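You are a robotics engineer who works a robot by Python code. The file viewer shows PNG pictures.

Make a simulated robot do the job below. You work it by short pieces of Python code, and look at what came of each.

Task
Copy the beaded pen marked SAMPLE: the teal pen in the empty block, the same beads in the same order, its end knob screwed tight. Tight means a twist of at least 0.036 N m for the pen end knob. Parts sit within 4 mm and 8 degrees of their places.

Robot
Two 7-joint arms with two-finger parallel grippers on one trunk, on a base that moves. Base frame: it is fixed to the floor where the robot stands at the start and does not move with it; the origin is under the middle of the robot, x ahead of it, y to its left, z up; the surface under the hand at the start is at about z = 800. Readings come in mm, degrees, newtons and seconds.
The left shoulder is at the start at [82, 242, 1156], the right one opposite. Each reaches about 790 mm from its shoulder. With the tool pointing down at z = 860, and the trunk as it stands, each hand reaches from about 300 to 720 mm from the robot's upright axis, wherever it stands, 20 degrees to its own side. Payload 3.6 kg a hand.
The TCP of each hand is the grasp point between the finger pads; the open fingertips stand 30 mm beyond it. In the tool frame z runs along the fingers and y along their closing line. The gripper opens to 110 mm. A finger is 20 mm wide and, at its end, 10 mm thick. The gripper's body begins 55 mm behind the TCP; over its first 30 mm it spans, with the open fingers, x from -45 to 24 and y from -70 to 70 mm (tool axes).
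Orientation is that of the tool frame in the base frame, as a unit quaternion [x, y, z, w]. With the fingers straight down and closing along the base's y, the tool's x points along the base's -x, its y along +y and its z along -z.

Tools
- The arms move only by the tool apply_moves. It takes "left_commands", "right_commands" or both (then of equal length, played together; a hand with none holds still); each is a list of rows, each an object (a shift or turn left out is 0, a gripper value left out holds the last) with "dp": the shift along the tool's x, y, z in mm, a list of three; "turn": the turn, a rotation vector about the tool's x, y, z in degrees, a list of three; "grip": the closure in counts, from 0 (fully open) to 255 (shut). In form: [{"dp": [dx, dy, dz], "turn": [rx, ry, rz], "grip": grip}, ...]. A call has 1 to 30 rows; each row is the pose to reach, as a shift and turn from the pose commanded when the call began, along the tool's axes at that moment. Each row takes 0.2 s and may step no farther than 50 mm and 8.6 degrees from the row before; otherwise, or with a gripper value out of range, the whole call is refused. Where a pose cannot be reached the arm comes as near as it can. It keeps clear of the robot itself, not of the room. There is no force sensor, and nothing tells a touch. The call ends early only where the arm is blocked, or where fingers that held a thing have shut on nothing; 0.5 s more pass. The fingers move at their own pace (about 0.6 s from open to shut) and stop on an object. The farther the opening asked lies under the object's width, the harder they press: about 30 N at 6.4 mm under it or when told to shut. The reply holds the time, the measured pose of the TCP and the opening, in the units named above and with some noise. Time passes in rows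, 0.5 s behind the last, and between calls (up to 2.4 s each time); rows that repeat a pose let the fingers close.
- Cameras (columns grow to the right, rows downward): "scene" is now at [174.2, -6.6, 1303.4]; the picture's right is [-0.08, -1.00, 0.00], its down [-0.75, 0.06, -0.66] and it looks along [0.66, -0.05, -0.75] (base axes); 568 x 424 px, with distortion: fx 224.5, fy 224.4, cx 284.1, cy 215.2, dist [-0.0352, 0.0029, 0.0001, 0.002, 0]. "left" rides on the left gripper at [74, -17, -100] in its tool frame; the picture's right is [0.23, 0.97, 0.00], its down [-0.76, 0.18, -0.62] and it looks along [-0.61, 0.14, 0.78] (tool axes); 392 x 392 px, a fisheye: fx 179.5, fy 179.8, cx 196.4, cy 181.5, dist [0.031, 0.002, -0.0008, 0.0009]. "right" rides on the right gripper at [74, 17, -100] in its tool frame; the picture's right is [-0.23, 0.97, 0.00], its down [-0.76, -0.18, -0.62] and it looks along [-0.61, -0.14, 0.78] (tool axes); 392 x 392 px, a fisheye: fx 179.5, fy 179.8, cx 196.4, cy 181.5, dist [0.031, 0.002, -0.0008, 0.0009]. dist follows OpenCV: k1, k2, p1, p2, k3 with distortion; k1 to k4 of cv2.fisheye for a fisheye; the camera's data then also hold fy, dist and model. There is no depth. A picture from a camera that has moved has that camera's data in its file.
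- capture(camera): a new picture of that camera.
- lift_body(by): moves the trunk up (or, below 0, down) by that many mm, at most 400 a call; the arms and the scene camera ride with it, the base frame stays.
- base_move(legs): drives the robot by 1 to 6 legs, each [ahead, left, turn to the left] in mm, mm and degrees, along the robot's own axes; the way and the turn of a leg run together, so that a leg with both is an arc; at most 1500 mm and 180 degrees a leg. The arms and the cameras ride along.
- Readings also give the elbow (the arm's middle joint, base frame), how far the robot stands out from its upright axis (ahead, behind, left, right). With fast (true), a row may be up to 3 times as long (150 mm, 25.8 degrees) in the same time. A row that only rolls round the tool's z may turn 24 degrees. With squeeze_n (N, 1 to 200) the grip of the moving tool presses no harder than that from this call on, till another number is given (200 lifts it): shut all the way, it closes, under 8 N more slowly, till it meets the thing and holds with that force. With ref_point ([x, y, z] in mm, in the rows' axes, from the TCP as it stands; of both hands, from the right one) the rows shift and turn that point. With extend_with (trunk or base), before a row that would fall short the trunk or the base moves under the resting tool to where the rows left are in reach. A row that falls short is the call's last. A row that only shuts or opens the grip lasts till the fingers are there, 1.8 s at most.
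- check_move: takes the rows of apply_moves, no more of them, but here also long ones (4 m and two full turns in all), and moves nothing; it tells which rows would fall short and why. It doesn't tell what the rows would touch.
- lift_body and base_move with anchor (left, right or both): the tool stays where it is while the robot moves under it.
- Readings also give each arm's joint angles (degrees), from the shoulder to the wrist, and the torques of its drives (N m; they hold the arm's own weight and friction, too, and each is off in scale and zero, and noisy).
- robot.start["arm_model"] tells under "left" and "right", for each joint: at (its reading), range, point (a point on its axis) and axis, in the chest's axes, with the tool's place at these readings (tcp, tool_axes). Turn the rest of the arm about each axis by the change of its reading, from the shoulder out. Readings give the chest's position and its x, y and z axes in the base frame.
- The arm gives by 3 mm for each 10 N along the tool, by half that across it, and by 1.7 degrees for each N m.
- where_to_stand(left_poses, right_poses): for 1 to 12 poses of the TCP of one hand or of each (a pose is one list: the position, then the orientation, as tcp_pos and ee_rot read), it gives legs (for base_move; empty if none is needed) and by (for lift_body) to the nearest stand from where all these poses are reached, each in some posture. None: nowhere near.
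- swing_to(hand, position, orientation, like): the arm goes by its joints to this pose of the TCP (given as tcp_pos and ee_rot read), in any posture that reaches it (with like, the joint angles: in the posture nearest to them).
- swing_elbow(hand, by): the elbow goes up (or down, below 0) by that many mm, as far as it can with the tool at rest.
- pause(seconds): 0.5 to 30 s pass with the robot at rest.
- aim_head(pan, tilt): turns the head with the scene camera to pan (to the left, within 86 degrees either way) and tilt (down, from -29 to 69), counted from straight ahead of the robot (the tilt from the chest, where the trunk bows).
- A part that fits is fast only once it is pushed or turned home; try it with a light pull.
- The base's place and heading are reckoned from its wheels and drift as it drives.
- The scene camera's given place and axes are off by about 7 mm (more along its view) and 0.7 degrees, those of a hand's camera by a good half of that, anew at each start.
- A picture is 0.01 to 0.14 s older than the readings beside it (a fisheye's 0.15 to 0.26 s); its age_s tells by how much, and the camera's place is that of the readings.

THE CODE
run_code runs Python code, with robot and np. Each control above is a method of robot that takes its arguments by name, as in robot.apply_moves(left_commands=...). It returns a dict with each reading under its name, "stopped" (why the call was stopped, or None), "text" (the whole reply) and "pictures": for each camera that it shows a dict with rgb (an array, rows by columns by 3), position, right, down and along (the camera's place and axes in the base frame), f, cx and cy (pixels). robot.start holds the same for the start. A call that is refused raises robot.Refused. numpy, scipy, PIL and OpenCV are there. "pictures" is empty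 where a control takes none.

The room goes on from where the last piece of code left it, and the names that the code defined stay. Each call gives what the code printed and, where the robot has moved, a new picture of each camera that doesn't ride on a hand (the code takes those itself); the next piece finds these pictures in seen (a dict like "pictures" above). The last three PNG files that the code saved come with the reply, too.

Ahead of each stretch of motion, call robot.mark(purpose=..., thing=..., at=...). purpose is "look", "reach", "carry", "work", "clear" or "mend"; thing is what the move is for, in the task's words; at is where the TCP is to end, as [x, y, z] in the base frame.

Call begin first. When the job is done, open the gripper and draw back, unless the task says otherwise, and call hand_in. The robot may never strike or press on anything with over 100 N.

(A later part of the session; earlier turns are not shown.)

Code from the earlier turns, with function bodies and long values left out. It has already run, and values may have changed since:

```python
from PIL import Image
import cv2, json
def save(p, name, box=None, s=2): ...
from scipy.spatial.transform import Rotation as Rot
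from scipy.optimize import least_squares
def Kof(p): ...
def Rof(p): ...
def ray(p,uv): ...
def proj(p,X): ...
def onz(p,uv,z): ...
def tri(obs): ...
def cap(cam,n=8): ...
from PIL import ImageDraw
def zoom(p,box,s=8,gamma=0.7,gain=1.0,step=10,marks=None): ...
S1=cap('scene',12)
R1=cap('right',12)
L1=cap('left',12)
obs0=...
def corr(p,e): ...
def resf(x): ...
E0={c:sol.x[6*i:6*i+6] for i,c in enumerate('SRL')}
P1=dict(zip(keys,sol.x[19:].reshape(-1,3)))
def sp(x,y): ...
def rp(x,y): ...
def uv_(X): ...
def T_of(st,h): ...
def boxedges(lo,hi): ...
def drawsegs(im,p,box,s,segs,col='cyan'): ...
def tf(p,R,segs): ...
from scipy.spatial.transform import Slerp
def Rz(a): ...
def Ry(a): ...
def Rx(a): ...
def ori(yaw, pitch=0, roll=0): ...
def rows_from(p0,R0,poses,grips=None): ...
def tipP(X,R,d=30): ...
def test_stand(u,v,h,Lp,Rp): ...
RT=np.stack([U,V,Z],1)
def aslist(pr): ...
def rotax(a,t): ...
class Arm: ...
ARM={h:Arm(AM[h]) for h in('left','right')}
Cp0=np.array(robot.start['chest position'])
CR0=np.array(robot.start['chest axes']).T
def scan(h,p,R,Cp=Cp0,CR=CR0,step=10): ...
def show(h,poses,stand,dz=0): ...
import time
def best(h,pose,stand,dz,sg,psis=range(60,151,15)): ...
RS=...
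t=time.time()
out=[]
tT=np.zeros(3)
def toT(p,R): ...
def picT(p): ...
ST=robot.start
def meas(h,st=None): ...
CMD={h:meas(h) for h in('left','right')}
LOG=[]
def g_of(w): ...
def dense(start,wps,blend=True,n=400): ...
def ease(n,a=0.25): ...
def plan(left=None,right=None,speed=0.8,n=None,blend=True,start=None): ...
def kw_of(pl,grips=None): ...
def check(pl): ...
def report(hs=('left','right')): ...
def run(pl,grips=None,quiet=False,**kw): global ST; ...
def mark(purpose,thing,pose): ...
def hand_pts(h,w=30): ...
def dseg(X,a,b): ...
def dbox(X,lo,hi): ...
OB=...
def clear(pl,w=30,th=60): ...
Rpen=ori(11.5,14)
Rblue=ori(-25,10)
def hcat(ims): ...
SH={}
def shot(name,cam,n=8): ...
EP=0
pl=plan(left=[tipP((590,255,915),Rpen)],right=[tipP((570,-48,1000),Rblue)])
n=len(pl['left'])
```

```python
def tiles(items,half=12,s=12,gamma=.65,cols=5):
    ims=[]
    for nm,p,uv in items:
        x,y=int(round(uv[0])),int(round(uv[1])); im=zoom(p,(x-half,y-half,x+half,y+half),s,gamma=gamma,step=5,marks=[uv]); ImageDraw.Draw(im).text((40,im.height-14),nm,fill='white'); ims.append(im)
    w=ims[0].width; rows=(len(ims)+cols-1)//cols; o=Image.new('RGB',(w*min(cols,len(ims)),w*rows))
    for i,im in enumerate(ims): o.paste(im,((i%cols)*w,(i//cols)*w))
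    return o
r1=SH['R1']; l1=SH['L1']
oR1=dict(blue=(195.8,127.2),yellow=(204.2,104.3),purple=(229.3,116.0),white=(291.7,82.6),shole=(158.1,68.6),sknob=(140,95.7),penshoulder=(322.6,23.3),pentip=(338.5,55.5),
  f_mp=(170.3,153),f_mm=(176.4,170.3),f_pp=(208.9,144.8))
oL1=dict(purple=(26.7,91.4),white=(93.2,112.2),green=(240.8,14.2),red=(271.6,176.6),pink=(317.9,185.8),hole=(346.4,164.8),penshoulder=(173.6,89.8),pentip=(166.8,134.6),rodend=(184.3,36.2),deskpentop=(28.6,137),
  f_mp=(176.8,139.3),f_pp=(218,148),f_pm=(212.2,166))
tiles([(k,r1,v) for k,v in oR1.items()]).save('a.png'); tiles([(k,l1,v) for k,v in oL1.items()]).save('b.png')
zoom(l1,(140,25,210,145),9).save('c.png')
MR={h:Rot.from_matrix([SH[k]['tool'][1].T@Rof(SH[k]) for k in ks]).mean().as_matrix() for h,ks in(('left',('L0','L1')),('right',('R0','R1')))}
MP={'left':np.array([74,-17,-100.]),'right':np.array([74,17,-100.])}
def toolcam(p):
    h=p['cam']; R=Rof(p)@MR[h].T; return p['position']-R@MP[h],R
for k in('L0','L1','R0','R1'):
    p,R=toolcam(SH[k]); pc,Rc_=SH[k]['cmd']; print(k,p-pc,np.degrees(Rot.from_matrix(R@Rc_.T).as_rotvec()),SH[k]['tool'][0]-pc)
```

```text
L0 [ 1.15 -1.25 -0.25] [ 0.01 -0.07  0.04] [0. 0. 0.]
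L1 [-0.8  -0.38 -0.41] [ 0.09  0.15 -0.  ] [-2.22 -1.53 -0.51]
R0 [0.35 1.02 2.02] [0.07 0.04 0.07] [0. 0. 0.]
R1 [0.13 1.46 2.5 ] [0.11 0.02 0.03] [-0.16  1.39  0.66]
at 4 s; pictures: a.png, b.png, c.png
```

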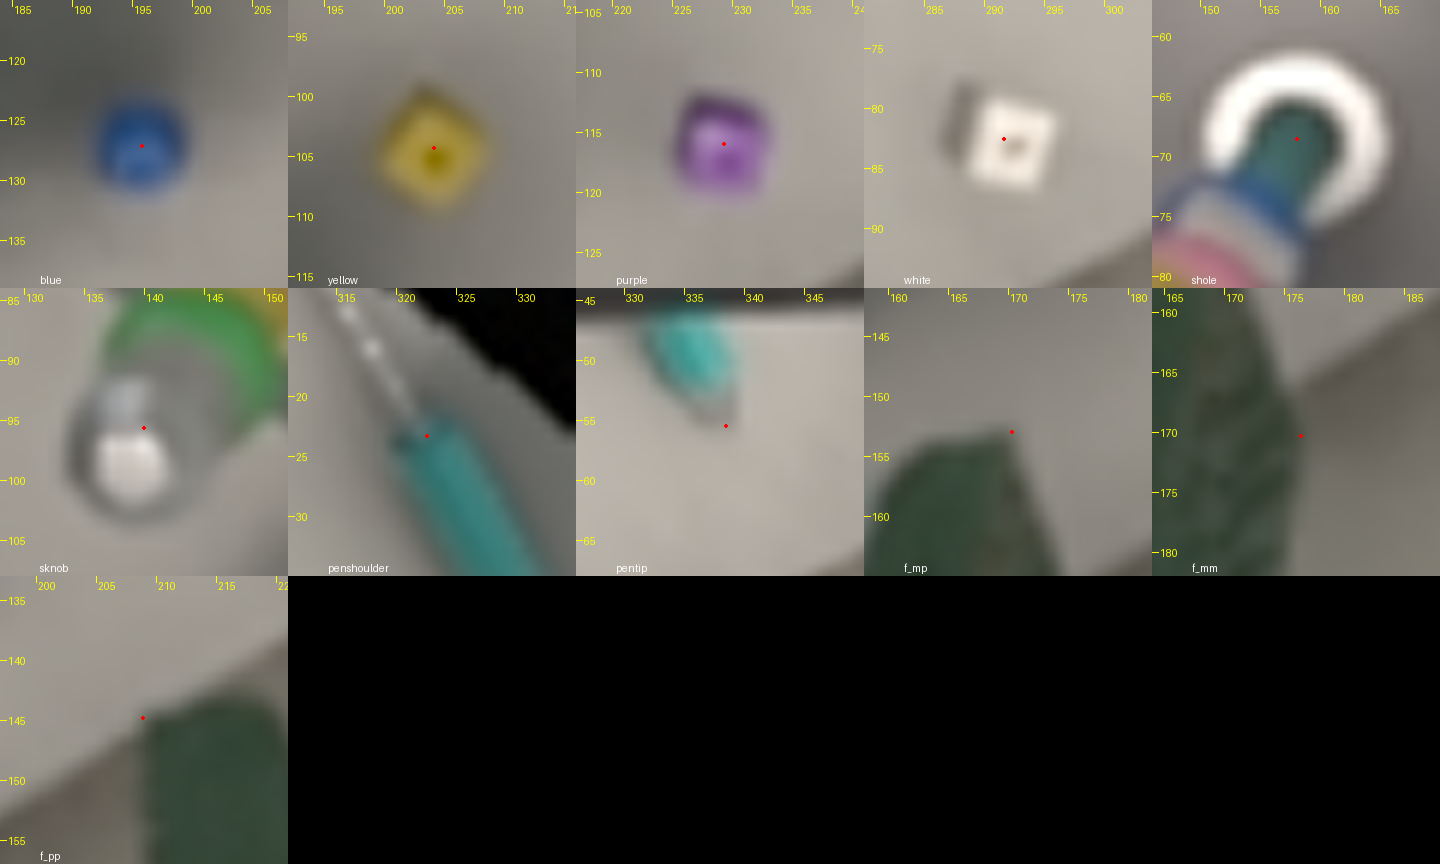

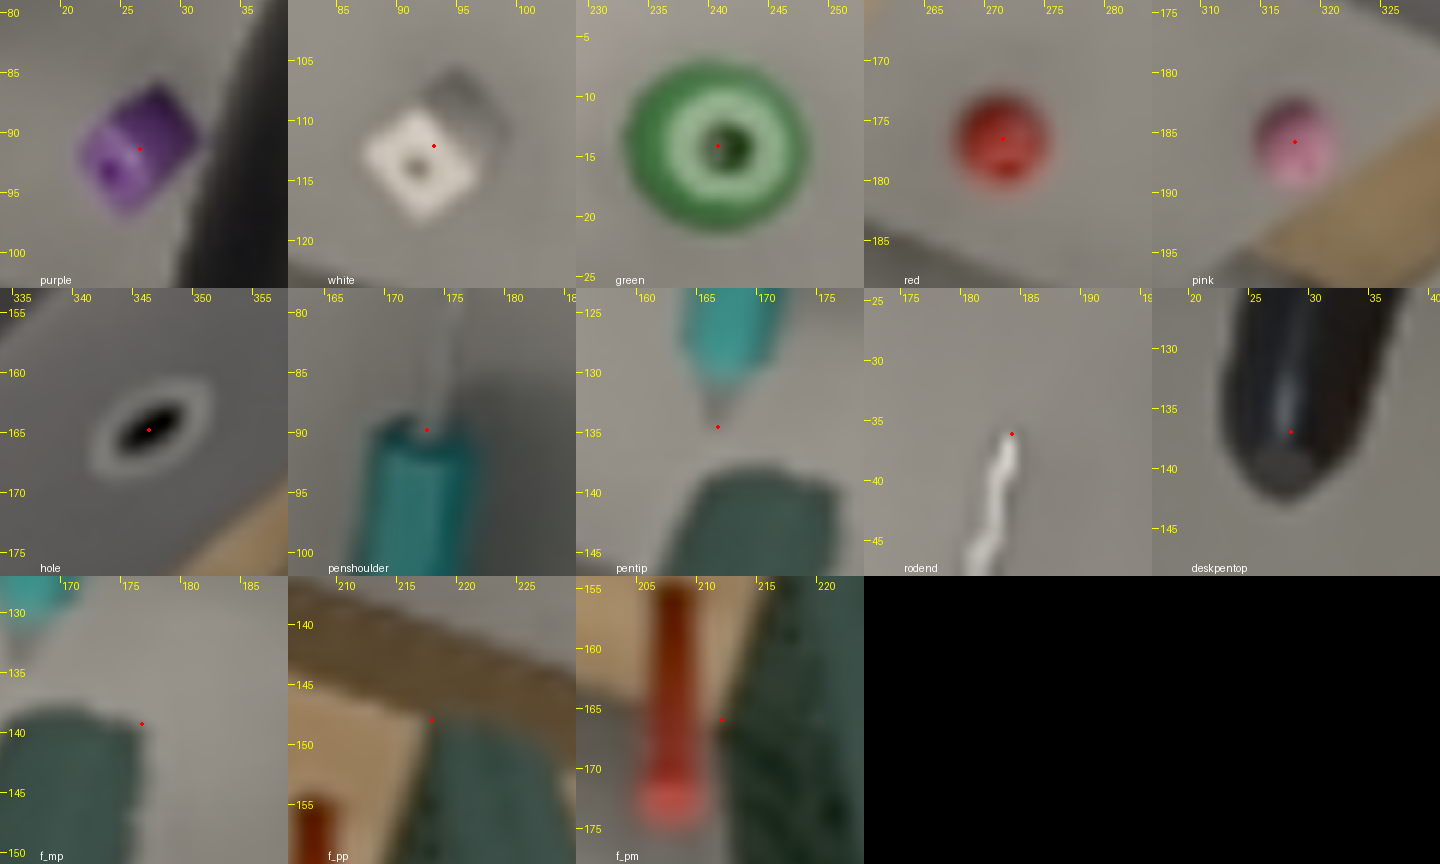

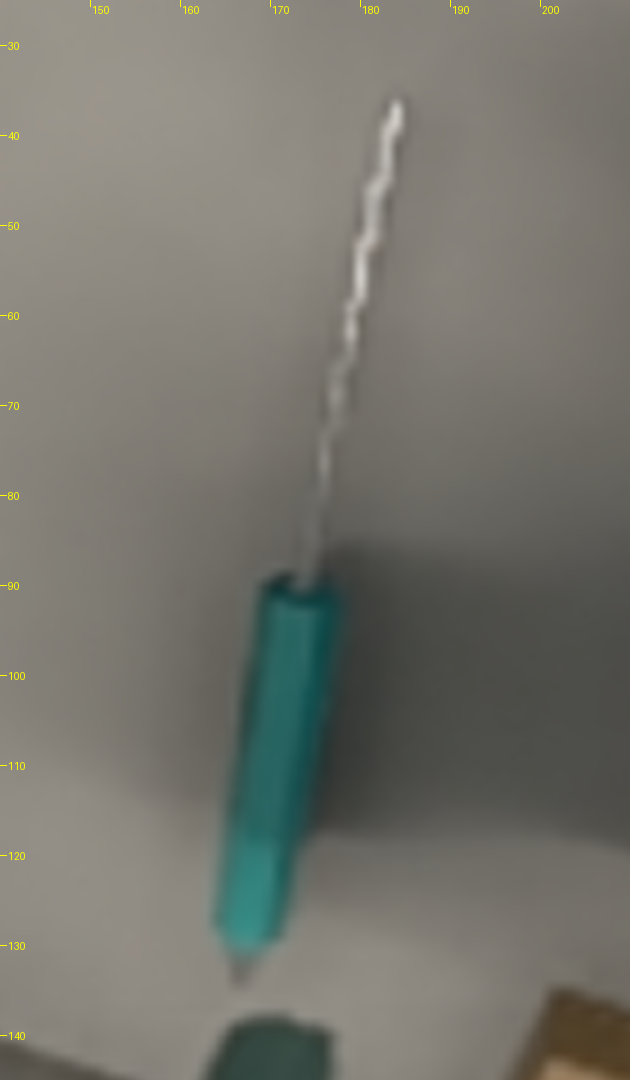

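```python
OBS={}
for k,o in obs0.items():
    if k in('tbl_nl','sblue','sknob'): continue
    for c,uv in o.items(): OBS.setdefault(c+'0',{})[k]=uv
oR1.update(sknob=None); oR1.pop('sknob'); oR1.update(f_mp=(170.4,152.4),f_mm=(176.6,169.0),yellow=(204.1,104.3),shole=(157.9,68.5))
oL1.update(green=(240.6,14.2),f_pp=(217.8,147.7),f_pm=(211.7,166.3),pentip=(166.4,134.6),rodend=(184.2,36.0),penshoulder=(173.3,90.3),deskpentop=(28.2,138.5),white=(93.3,111.9))
OBS['R1']=oR1; OBS['L1']=oL1
OBS['R0'].update(f_mp=(130.9,162.3),f_mm=(138.7,178.3),f_pp=(254.6,136.1),f_pm=(256.0,155.6))
OBS['L0'].update(f_mp=(131.5,131.8),f_mm=(130.0,150.8),f_pp=(258.9,158.0),f_pm=(251.2,174.6))
W={k:uv_(v) for k,v in P1.items()}; W['pentip']=np.array([672,235,798.]); W['rodend']=np.array([529,205,798.])
E={'scene':E0['S'].copy(),'right':E0['R'].copy(),'left':E0['L'].copy()}
SIG=dict(pentip=.8,rodend=.8,deskpentop=.8,penshoulder=.5,gb1=.5,blk_nr=.5,blk_nl=.5,blk_fr=.5,blk_fl=.5,blk_nrb=.5)
EPX={0:np.zeros(3)}; FPAR=np.zeros(3); DS={}
def epc(p,e):
    q=dict(p); R=Rz(e[2]); c=np.array([550,400,0.])
    q['position']=R@(p['position']-c)+c+np.r_[e[:2],0]
    for k in('right','down','along'): q[k]=R@p[k]
    return q
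def fcorner(k,w,fp):
    sy=1 if k[2]=='p' else -1; sx=1 if k[3]=='p' else -1
    return np.array([sx*(10+fp[0]),sy*(w/2+fp[1]),30+fp[2]])
def bundle(verbose=True):
    global FPAR
    from collections import Counter
    cnt=Counter(k for o in OBS.values() for k in o if not k.startswith('f_')); ks=[k for k in cnt if cnt[k]>1]; sn=list(OBS); eps=[e for e in EPX if e]
    def unpack(x):
        Ee=dict(zip(('scene','right','left'),x[:18].reshape(3,6))); fp=x[18:21]; i=21
        ep={0:np.zeros(3)}; ep.update(zip(eps,x[i:i+3*len(eps)].reshape(-1,3))); i+=3*len(eps)
        ds=dict(zip(sn,x[i:i+6*len(sn)].reshape(-1,6))); i+=6*len(sn)
        return Ee,fp,ep,ds,dict(zip(ks,x[i:].reshape(-1,3)))
    def f(x,det=False):
        Ee,fp,ep,ds,Ws=unpack(x); D=[]
        r=[Ee['scene']/[4,4,7,.45,.45,.45],Ee['right']/[2.5,2.5,3,.25,.25,.25],Ee['left']/[2.5,2.5,3,.25,.25,.25],fp/[.5,.5,.3]]
        r+=[ep[e]/[30,30,3] for e in eps]
        for s in sn:
            p=SH[s]; r.append(ds[s]/[.2,.2,.2,.05,.05,.05]); c=corr(p,Ee[p['cam']]); cw=epc(corr(c,ds[s]),ep[p['ep']])
            kk=[k for k in OBS[s] if k in Ws]; kf=[k for k in OBS[s] if k.startswith('f_')]
            if kk:
                e=proj(cw,[Ws[k] for k in kk]).reshape(-1,2)-[OBS[s][k] for k in kk]; r.append((e/np.array([SIG.get(k,.25) for k in kk])[:,None]).ravel()); D+=[(s,k,v) for k,v in zip(kk,e)]
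            if kf:
                tp,tR=toolcam(p); e=proj(c,[tp+tR@fcorner(k,p['w'],fp) for k in kf]).reshape(-1,2)-[OBS[s][k] for k in kf]; r.append(e.ravel()/.35); D+=[(s,k,v) for k,v in zip(kf,e)]
        return D if det else np.concatenate(r)
    x0=np.concatenate([E['scene'],E['right'],E['left'],FPAR]+[EPX[e] for e in eps]+[DS.get(s,np.zeros(6)) for s in sn]+[W[k] for k in ks])
    sol=least_squares(f,x0,loss='soft_l1',f_scale=2,max_nfev=25)
    Ee,FPAR,ep,ds,Ws=unpack(sol.x); E.update(Ee); EPX.update(ep); DS.update(ds); W.update(Ws)
    sd=unpack(np.sqrt(np.diag(np.linalg.inv(sol.jac.T@sol.jac))))
    print('cost',sol.cost,'dof',len(sol.fun)-len(x0)); print(E,FPAR,EPX); print('sd',sd[0])
    if verbose:
        for k in ks: print(k,W[k],sd[4][k])
    print([d for d in f(sol.x,True) if np.abs(d[2]).max()>0.6])
def C(name):
    p=SH[name]; q=corr(p,E[p['cam']]); return epc(q,EPX[p['ep']])
bundle()
```

```text
cost 36.7950776229204 dof 110
{'scene': array([-0.84, -6.41,  9.29,  0.26,  0.72,  0.37]), 'right': array([ 5.32, -1.38, -5.62,  0.07, -0.41, -0.18]), 'left': array([ 1.12,  2.02, -1.79, -0.03, -0.26,  0.01])} [-0.6   0.9   0.06] {0: array([0., 0., 0.])}
sd {'scene': array([1.91, 2.56, 1.06, 0.23, 0.17, 0.12]), 'right': array([0.33, 0.39, 0.68, 0.1 , 0.1 , 0.09]), 'left': array([0.3 , 0.44, 0.71, 0.13, 0.09, 0.08])}
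purple [664.11 -25.66 806.84] [1.07 0.66 1.45]
yellow [614.22 -49.67 806.98] [1.24 0.72 2.07]
blue [644.11 -92.42 806.83] [1.58 1.07 2.4 ]
green [475.13 248.52 806.36] [0.63 0.49 1.24]
knob [476.84 113.96 807.65] [0.97 0.57 1.77]
pink [639.49 572.3  806.01] [1.88 2.99 2.42]
red [669.21 446.49 807.42] [1.4  1.18 1.55]
hole [548.35 524.24 836.4 ] [0.95 1.04 1.2 ]
shole [508.25 -59.5  837.09] [0.69 0.6  1.61]
pentip [667.82 234.03 805.75] [2.74 1.36 3.46]
penshoulder [594.42 219.59 806.55] [1.17 0.67 1.84]
rodend [524.63 205.76 807.53] [1.33 0.88 3.88]
deskpentop [570.36 144.49 966.74] [1.34 1.03 1.21]
gb1 [536.12 134.78 818.03] [2.08 0.92 2.94]
blk_nr [511.47 478.95 834.16] [2.05 2.05 2.84]
blk_nl [502.57 559.36 834.39] [2.23 2.71 3.15]
blk_fr [592.34 487.88 835.34] [2.66 2.29 3.05]
blk_fl [582.72 566.59 836.09] [2.96 2.98 3.39]
blk_nrb [511.48 477.77 804.  ] [2.13 2.14 3.13]
white [669.11 112.95 808.18] [1.09 0.55 1.33]
[('S0', 'rodend', array([-0.58,  0.65])), ('R1', 'f_mm', array([0.09, 1.17]))]
at 4 s; pictures: none, as the robot has not moved
```

```python
zt=800.5
for nm,uv in(('R1',(176,166)),('R1',(260,115)),('R1',(366,58)),('L1',(46,111.5)),('L1',(160,146.5)),('L1',(297,198)),('S0',sp(1157,283))): print(nm,onz(C(nm),uv,zt))
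print(onz(C('S0'),sp(480,490),0),onz(C('S0'),sp(1290,715),0))
box=(350,15,480,205); s=6
im=zoom(SH['S1'],box,s,gamma=0.5); p,R=toolcam(r1)
drawsegs(im,C('S1'),box,s,tf(p,R,boxedges((-45,-57,-100),(24,57,-55))))
drawsegs(im,C('S1'),box,s,tf(p,R,boxedges((-10,16,-55),(10,26,30))+boxedges((-10,-26,-55),(10,-16,30))),'yellow')
im.save('a.png')
box=(330,260,500,380); s=7
im=zoom(SH['S1'],box,s,gamma=0.45)
drawsegs(im,C('S1'),box,s,[(np.array([700,-900,0.]),np.array([700,0,0.])),(np.array([720,-900,0.]),np.array([720,0,0.]))])
im.save('b.png')
```

```text
R1 [ 701.93 -199.92  800.5 ]
R1 [703.1   27.35 800.5 ]
R1 [704.33 311.04 800.5 ]
L1 [702.39   8.85 800.5 ]
L1 [701.66 231.8  800.5 ]
L1 [704.14 571.96 800.5 ]
S0 [ 701.42 -211.15  800.5 ]
[698.36 539.2    0.  ] [ 699.83 -754.71    0.  ]
at 4 s; pictures: a.png, b.png
```

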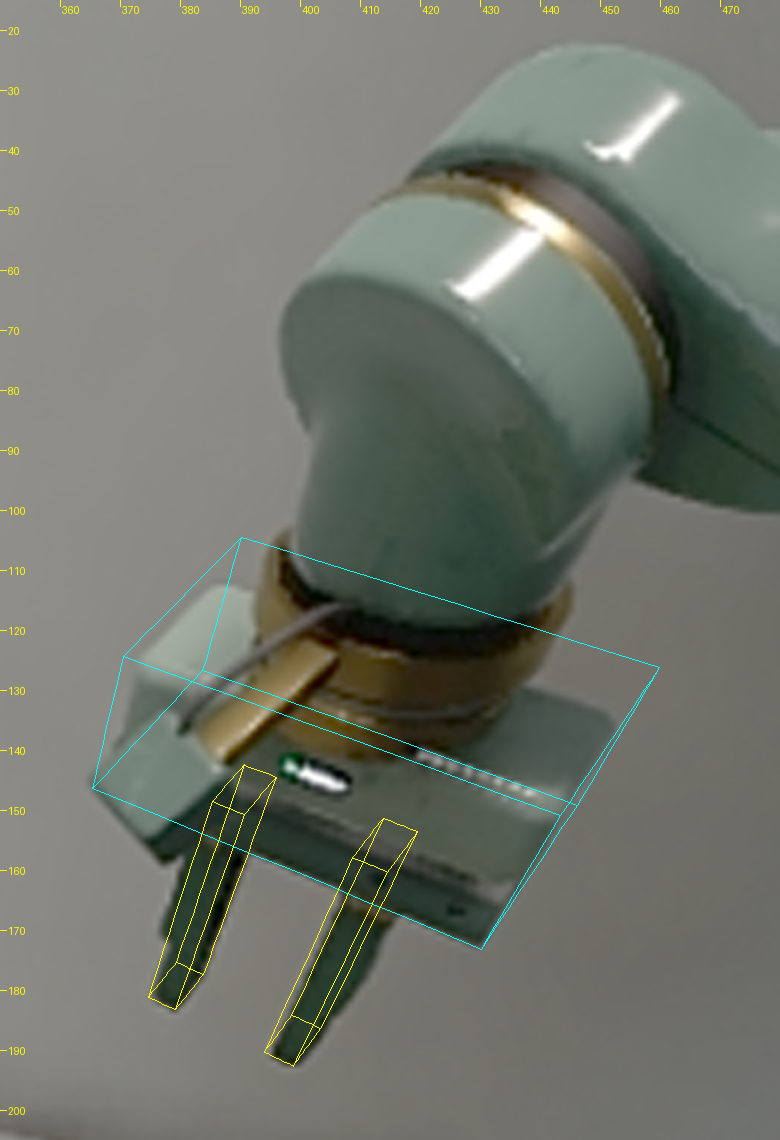

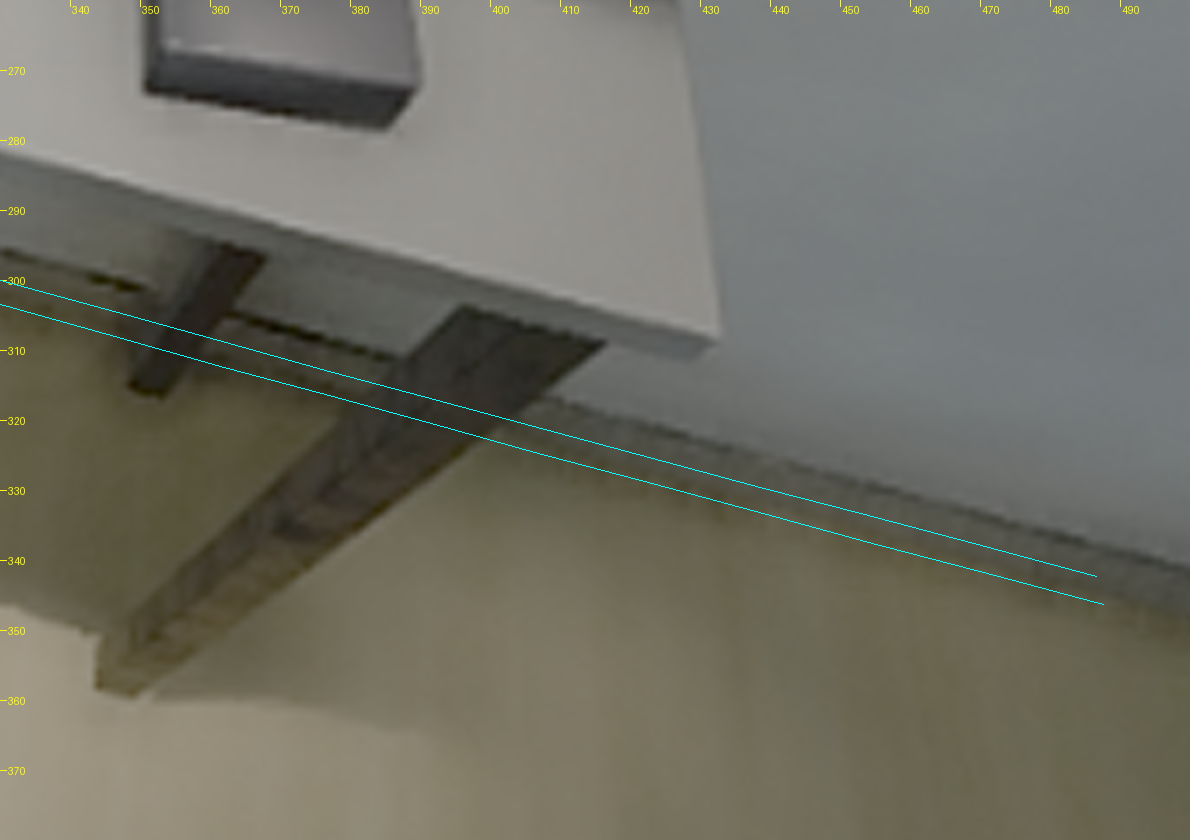

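```python
def actual(h):
    q=picT(robot.capture(camera=h)['pictures'][h]); q['cam']=h
    return toolcam(q)
def sync(hs=('left','right'),v=True):
    for h in hs:
        p,R=actual(h); pc,Rc_=CMD[h]
        if v: print(h,'tip',p+30*R[:,2],'err',(p+30*R[:,2])-(pc+30*Rc_[:,2]),np.degrees(Rot.from_matrix(R@Rc_.T).as_rotvec()),'w',ST[h+'_grip_width'],'\n   q',ST[h+'_joint angles'],'tq',ST[h+'_joint torques'])
        CMD[h]=(p,R)
def go(pl,grips=None,resync=True,**kw):
    r=run(pl,grips,quiet=True,**kw)
    if resync: sync(list(pl))
    print('t',r['t'],'stopped',r['stopped'],'chest',r['chest position'])
    return r
OB.update(wall=lambda X:705-X[:,0],deskpen=lambda X:dseg(X,(570,62,819),(570.4,144.5,967))-7,deskbase=lambda X:dbox(X,(534,36,800),(600,137,819)),
    sample=lambda X:dseg(X,(508.5,-59.5,836),(510,-60,950))-9,sblock=lambda X:dbox(X,(461,-108,800),(557,-11,837)),
    block=lambda X:dbox(X,(502,478,800),(593,568,837)),rack=lambda X:dbox(X,(650,292,800),(700,398,858)),tray=lambda X:dbox(X,(472,272,800),(592,375,825)))
mark('reach','teal pen',tipP((611,223,803),ori(11,6)))
ST=robot.base_move(legs=[[39,-12,0]]); print(ST['robot x, y, heading'],ST['stopped'])
sync()
EP=1; EPX[1]=np.zeros(3)
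Rpen=ori(11.1,6)
pl=plan(left=[tipP((614,234,870),Rpen),tipP((611,224,830),Rpen)],right=[tipP((640,-88,930),Rblue),tipP((644,-92.4,835),Rblue)],speed=0.6)
clear(pl,32); check(pl)
```

```text
[41.8, -9.9, 0.2] None
left tip [630.37 259.21 912.37] err [40.37  4.21 -2.63] [0.06 0.14 0.13] w 32.2 
   q [95.4, 5.4, -87.3, 59.0, 104.0, -95.5, 73.1] tq [17.67, 0.11, 5.97, 0.79, 0.03, -0.06, 0.03]
right tip [ 611.37  -42.66 1001.96] err [41.37  5.34  1.96] [0.18 0.14 0.11] w 31.7 
   q [124.1, 46.6, -110.0, 106.2, -117.1, 103.7, -109.0] tq [13.78, -1.96, 7.81, -1.19, -0.09, -0.03, 0.09]
left 8 clear {'wall': (40.7, 0), 'deskpen': (16.8, 6), 'rack': (42.9, 3), 'tray': (25.1, 7)}
right 8 clear {'wall': (10.1, 7), 'sample': (29.3, 7), 'sblock': (58.6, 7)}
every row is in reach
at 5 s; pictures: scene
```

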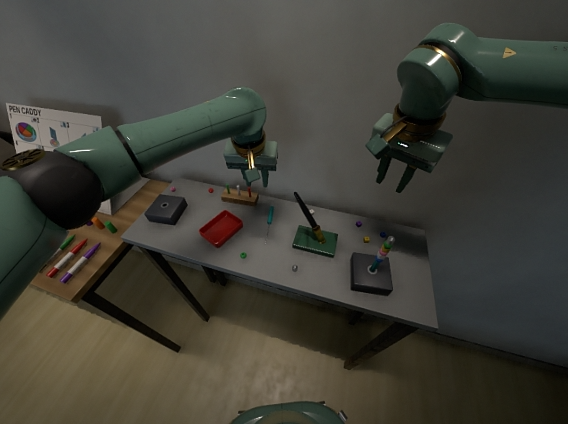

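```python
shot('R2','right'); shot('L2','left'); shot('S2','scene')
for k in('R2','L2'):
    p,R=SH[k]['tool']; print(R.T@(SH[k]['position']-p), np.degrees(Rot.from_matrix(toolcam(SH[k])[1]@R.T).as_rotvec()))
def shift(a,b,box):
    x0,y0,x1,y1=box; A=a['frgb'][y0:y1,x0:x1].mean(2).astype(np.float32); B=b['frgb'][y0:y1,x0:x1].mean(2).astype(np.float32)
    return cv2.findTransformECC(A,B,np.eye(2,3,dtype=np.float32),cv2.MOTION_TRANSLATION,(3,100,1e-6),None,1)[1][:,2]
print('left hand shift px',shift(SH['S1'],SH['S2'],(232,125,268,165)),'right',shift(SH['S1'],SH['S2'],(385,100,440,160)))
def blob(p,X,rad=8):
    uv=proj(p,X); r=rad*p['f']/np.linalg.norm(X-p['position'])*1.15
    a=p['frgb']+8; ch=a/a.sum(2,keepdims=True); yy,xx=np.mgrid[:a.shape[0],:a.shape[1]]
    for it in range(4):
        d=np.hypot(xx-uv[0],yy-uv[1]); bg=np.median(ch[(d>r+2)&(d<r+4)],0); m=d<r+2+(2 if it<2 else 0)
        s=np.linalg.norm(ch[m]-bg,axis=1); top=np.percentile(s[s>0.4*s.max()],40); w=np.clip((s/top-0.2)/0.4,0,1)
        uv=np.array([(w*xx[m]).sum(),(w*yy[m]).sum()])/w.sum()
    return uv
for s,ks in(('R1',('blue','yellow','purple')),('L1',('green','red','purple'))):
    for k in ks: print(s,k,blob(C(s),W[k])-OBS[s][k])
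items=[]
for s,ks in(('R2',('blue','yellow','purple')),('L2',('red','pink')),('S2',('green','red','yellow','purple'))):
    for k in ks:
        uv=blob(C(s),W[k]); OBS.setdefault(s,{})[k]=uv; print(s,k,uv-proj(C(s),W[k])); items.append((s+k,SH[s],uv))
for s,ks in(('R2',('white','shole')),('L2',('white','hole','pentip','penshoulder','rodend')),('S2',('hole','shole'))):
    for k in ks: items.append((s+k+str(proj(C(s),W[k])),SH[s],proj(C(s),W[k])))
tiles(items).save('a.png')
```

```text
[  73.7    17.98 -100.36] [0.01 0.14 0.  ]
[ 74.89 -17.03 -98.17] [ 0.02 -0.04  0.1 ]
left hand shift px [-0.05  0.11] right [ 0.13 -0.11]
R1 blue [-0.22 -0.16]
R1 yellow [-0.13  0.2 ]
R1 purple [-0.04  0.4 ]
L1 green [ 0.12 -0.03]
L1 red [-0.15  0.34]
L1 purple [-0.26  0.08]
R2 blue [-0.    0.58]
R2 yellow [-0.07  0.11]
R2 purple [-0.14  0.28]
L2 red [-1.28 -0.69]
L2 pink [1.36 2.48]
S2 green [-0.06 -0.07]
S2 red [-0.01 -0.2 ]
S2 yellow [-0.03 -0.16]
S2 purple [ 0.04 -0.22]
at 5 s; pictures: a.png
```

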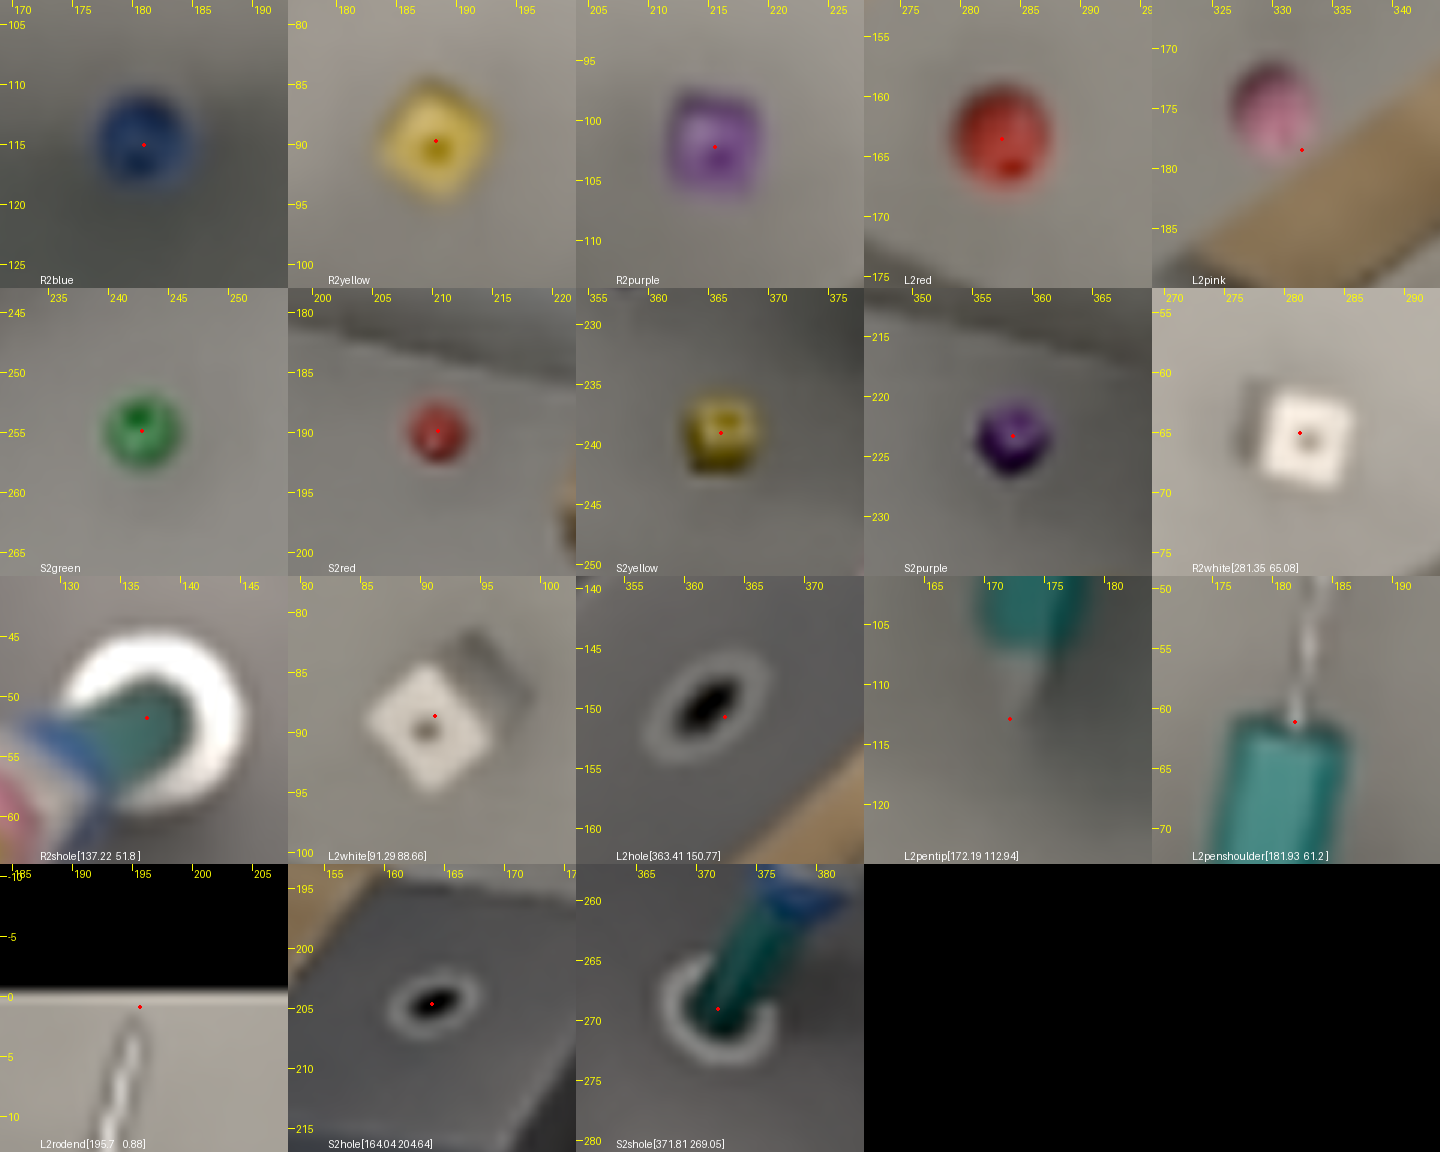

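```python
OBS['R2'].update(blue=(180.8,114.5),white=(281.2,65.1),shole=(137.6,52.0),yellow=(188.1,89.6),purple=(215.4,102))
OBS['L2'].update(pink=(330.2,175.1),white=(92.2,88.1),hole=(361.8,149.9),pentip=(172.3,112.5),penshoulder=(181.8,61.4),rodend=(195.4,1.5),red=(283.4,163.1))
OBS['S2'].update(hole=(164.2,204.6),shole=(371.8,269.1))
def fuse(q):
    h=q['cam']; p1,R1_=toolcam(q); p2,R2_=q['tool']; R=Rot.from_matrix([R1_,R2_]).mean().as_matrix(); p=(p1+p2)/2
    q['raw']=(p1,R1_); q['position']=p+R@MP[h]; q['right'],q['down'],q['along']=(R@MR[h]).T
for k,q in SH.items():
    if q['cam']!='scene': fuse(q)
_shot=shot
def shot(name,cam,n=8):
    q=_shot(name,cam,n); q['st']=ST
    if cam!='scene': fuse(q)
    return q
def actual(h):
    q=picT(robot.capture(camera=h)['pictures'][h]); q['cam']=h; q['tool']=meas(h); fuse(q)
    return toolcam(q)
def fkT(h,st=None):
    st=st or ST; p,R=ARM[h].fk(st[h+'_joint angles']); CR=np.array(st['chest axes']).T
    return toT(CR@p+st['chest position'],CR@R)
def sync(hs=('left','right'),v=True,gain=0.5):
    for h in hs:
        p,R=actual(h); pc,Rc_=CMD[h]; rv=Rot.from_matrix(R@Rc_.T).as_rotvec(); pf,Rf=fkT(h)
        if v: print(h,'tip',p+30*R[:,2],'err',(p+30*R[:,2])-(pc+30*Rc_[:,2]),np.degrees(rv),'fk tip',pf+30*Rf[:,2],'w',ST[h+'_grip_width'],'\n   q',ST[h+'_joint angles'],'tq',ST[h+'_joint torques'])
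        CMD[h]=(pc+gain*(p-pc),Rot.from_rotvec(gain*rv).as_matrix()@Rc_)
def go(pl,grips=None,gain=0.5,**kw):
    r=run(pl,grips,quiet=True,**kw); sync(list(pl),gain=gain)
    print('t',r['t'],'stopped',r['stopped'],'chest',r['chest position'])
    return r
sync(gain=1)
pl=plan(left=[tipP((614,236,870),Rpen),tipP((611,225,828),Rpen)],right=[tipP((640,-88,930),Rblue),tipP((643,-92,835),Rblue)],speed=0.5)
mark('reach','teal pen and blue bead',tipP((611,223,803),Rpen))
go(pl)
shot('R3','right'); shot('L3','left'); shot('S3','scene')
zoom(SH['R3'],(60,0,392,240),4,step=20).save('a.png'); zoom(SH['L3'],(0,0,392,240),3.6,step=20).save('b.png')
```

```text
left tip [630.56 259.16 913.32] err [ 0.2  -0.05  0.95] [-0.01  0.02 -0.05] fk tip [629.97 257.74 915.08] w 32.2 
   q [95.4, 5.4, -87.3, 59.0, 104.0, -95.5, 73.1] tq [17.67, 0.11, 5.97, 0.79, 0.03, -0.06, 0.03]
right tip [ 611.2   -43.07 1001.85] err [-0.17 -0.41 -0.1 ] [-0.01 -0.07 -0.  ] fk tip [ 610.79  -45.53 1002.76] w 31.7 
   q [124.1, 46.6, -110.0, 106.2, -117.1, 103.7, -109.0] tq [13.78, -1.96, 7.81, -1.19, -0.09, -0.03, 0.09]
left tip [610.24 224.75 829.35] err [-0.76 -0.25  1.35] [ 0.36 -0.18  0.13] fk tip [610.31 223.58 830.91] w 32.2 
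   q [87.4, -1.9, -88.8, 48.8, 103.1, -93.8, 69.5] tq [17.83, -0.81, 5.03, 1.39, 0.07, -0.07, 0.07]
right tip [642.15 -92.81 835.18] err [-0.85 -0.81  0.18] [0.1  0.07 0.09] fk tip [640.25 -94.92 835.85] w 31.7 
   q [103.7, 51.3, -114.4, 100.8, -126.0, 82.8, -104.0] tq [14.63, -0.03, 7.69, 0.54, -0.11, -0.07, 0.11]
t 7.9 stopped None chest [102.2, -13.1, 1160.5]
at 8 s; pictures: scene, a.png, b.png
```

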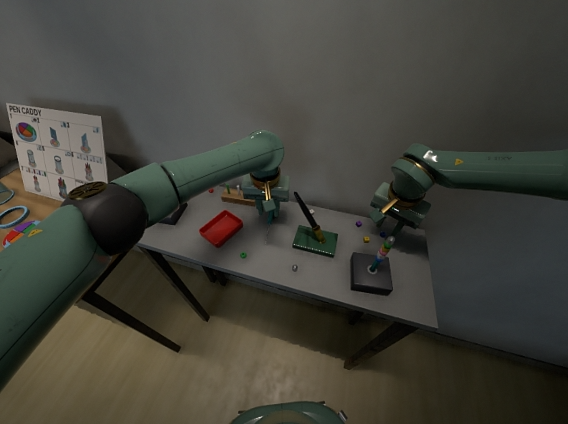

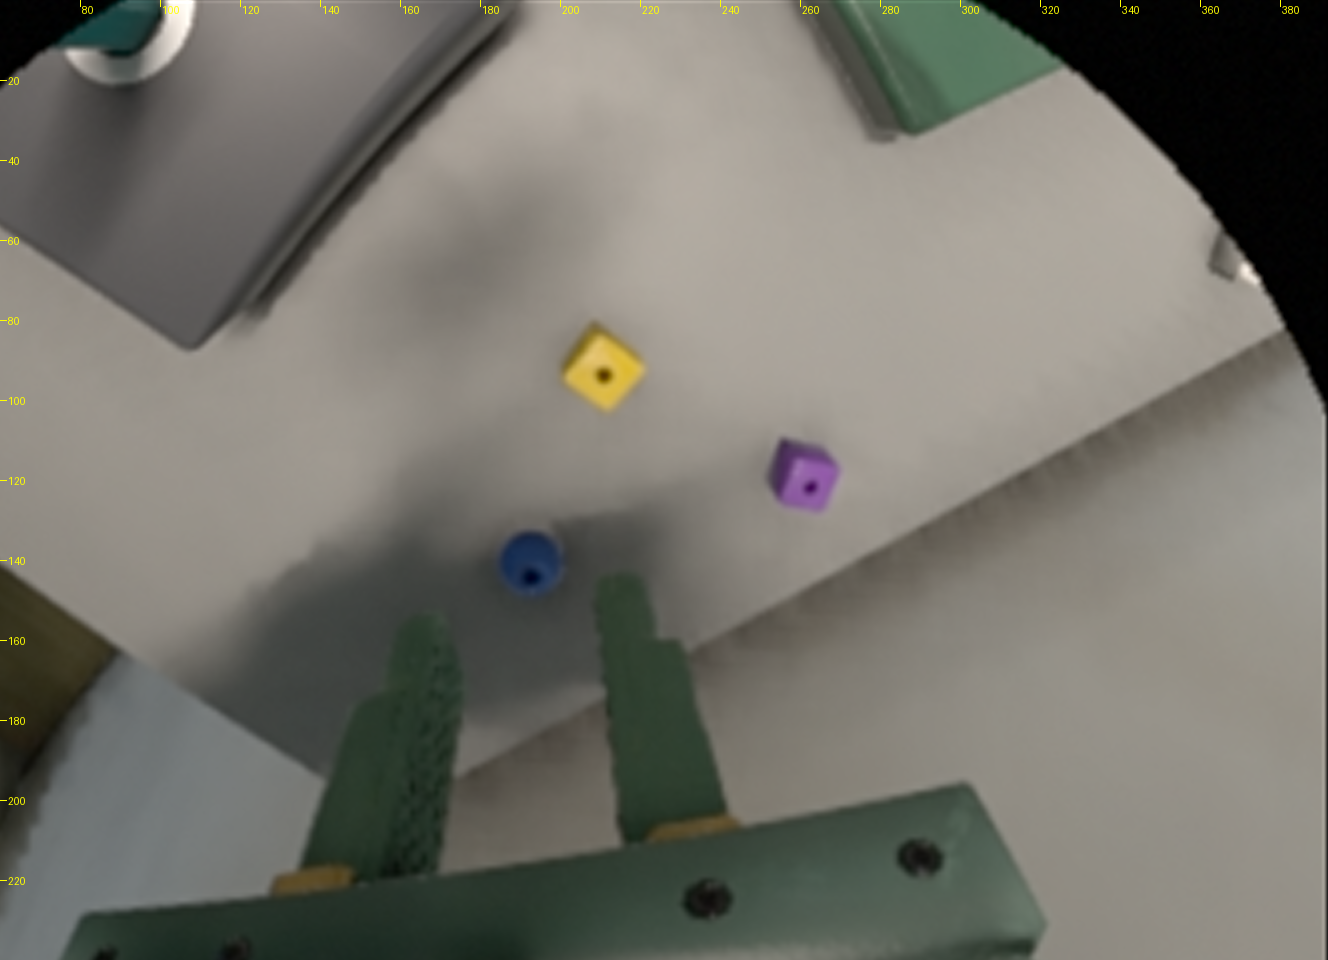

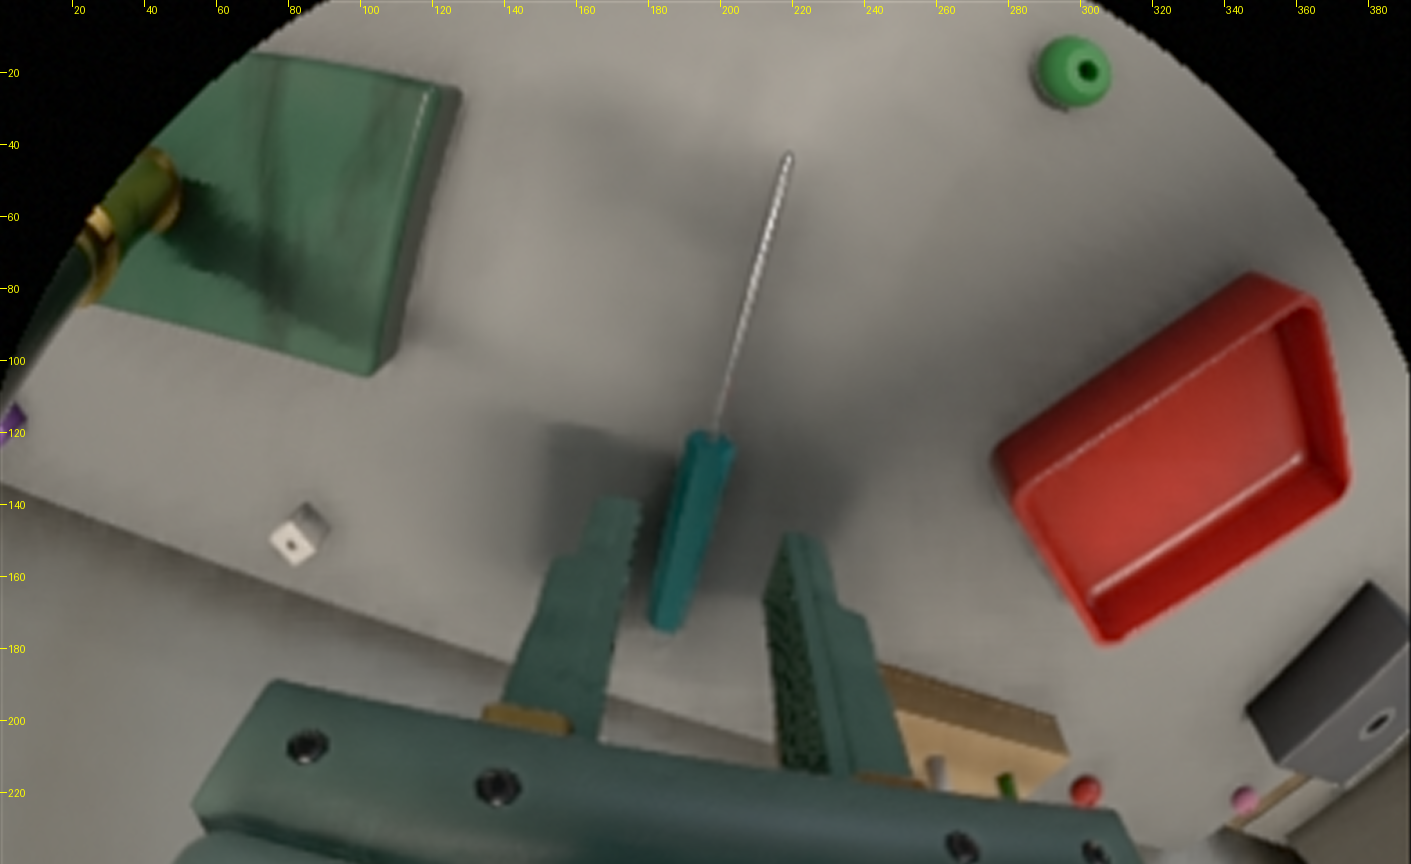

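```python
oR3=dict(blue=blob(C('R3'),W['blue']),yellow=blob(C('R3'),W['yellow'],10),purple=blob(C('R3'),W['purple'],10))
oL3=dict(green=blob(C('L3'),W['green'],9),white=(83.2,148.3),red=(301.6,219.6),pink=(345.6,222.3),hole=(382.8,200.7),penshoulder=(197.8,122.3),rodend=(219.2,42))
tiles([(k+str(np.array(v)),SH['R3'],v) for k,v in oR3.items()]+[(k+str(np.array(v)),SH['L3'],v) for k,v in oL3.items()]+[('tip',SH['L3'],proj(C('L3'),W['pentip']))],half=15,s=12,cols=4).save('a.png')
for s,o in(('R3',oR3),('L3',oL3)):
    for k,v in o.items(): print(s,k,np.array(v)-proj(C(s),W[k]))
```

```text
R3 blue [-0.56  0.8 ]
R3 yellow [-0.33  0.04]
R3 purple [-0.46  0.22]
L3 green [-0.71 -0.83]
L3 white [ 0.54 -1.93]
L3 red [-0.42 -1.23]
L3 pink [ 0.02 -0.48]
L3 hole [ 0.03 -1.15]
L3 penshoulder [ 0.02 -1.44]
L3 rodend [-0.84 -1.41]
at 8 s; pictures: a.png
```

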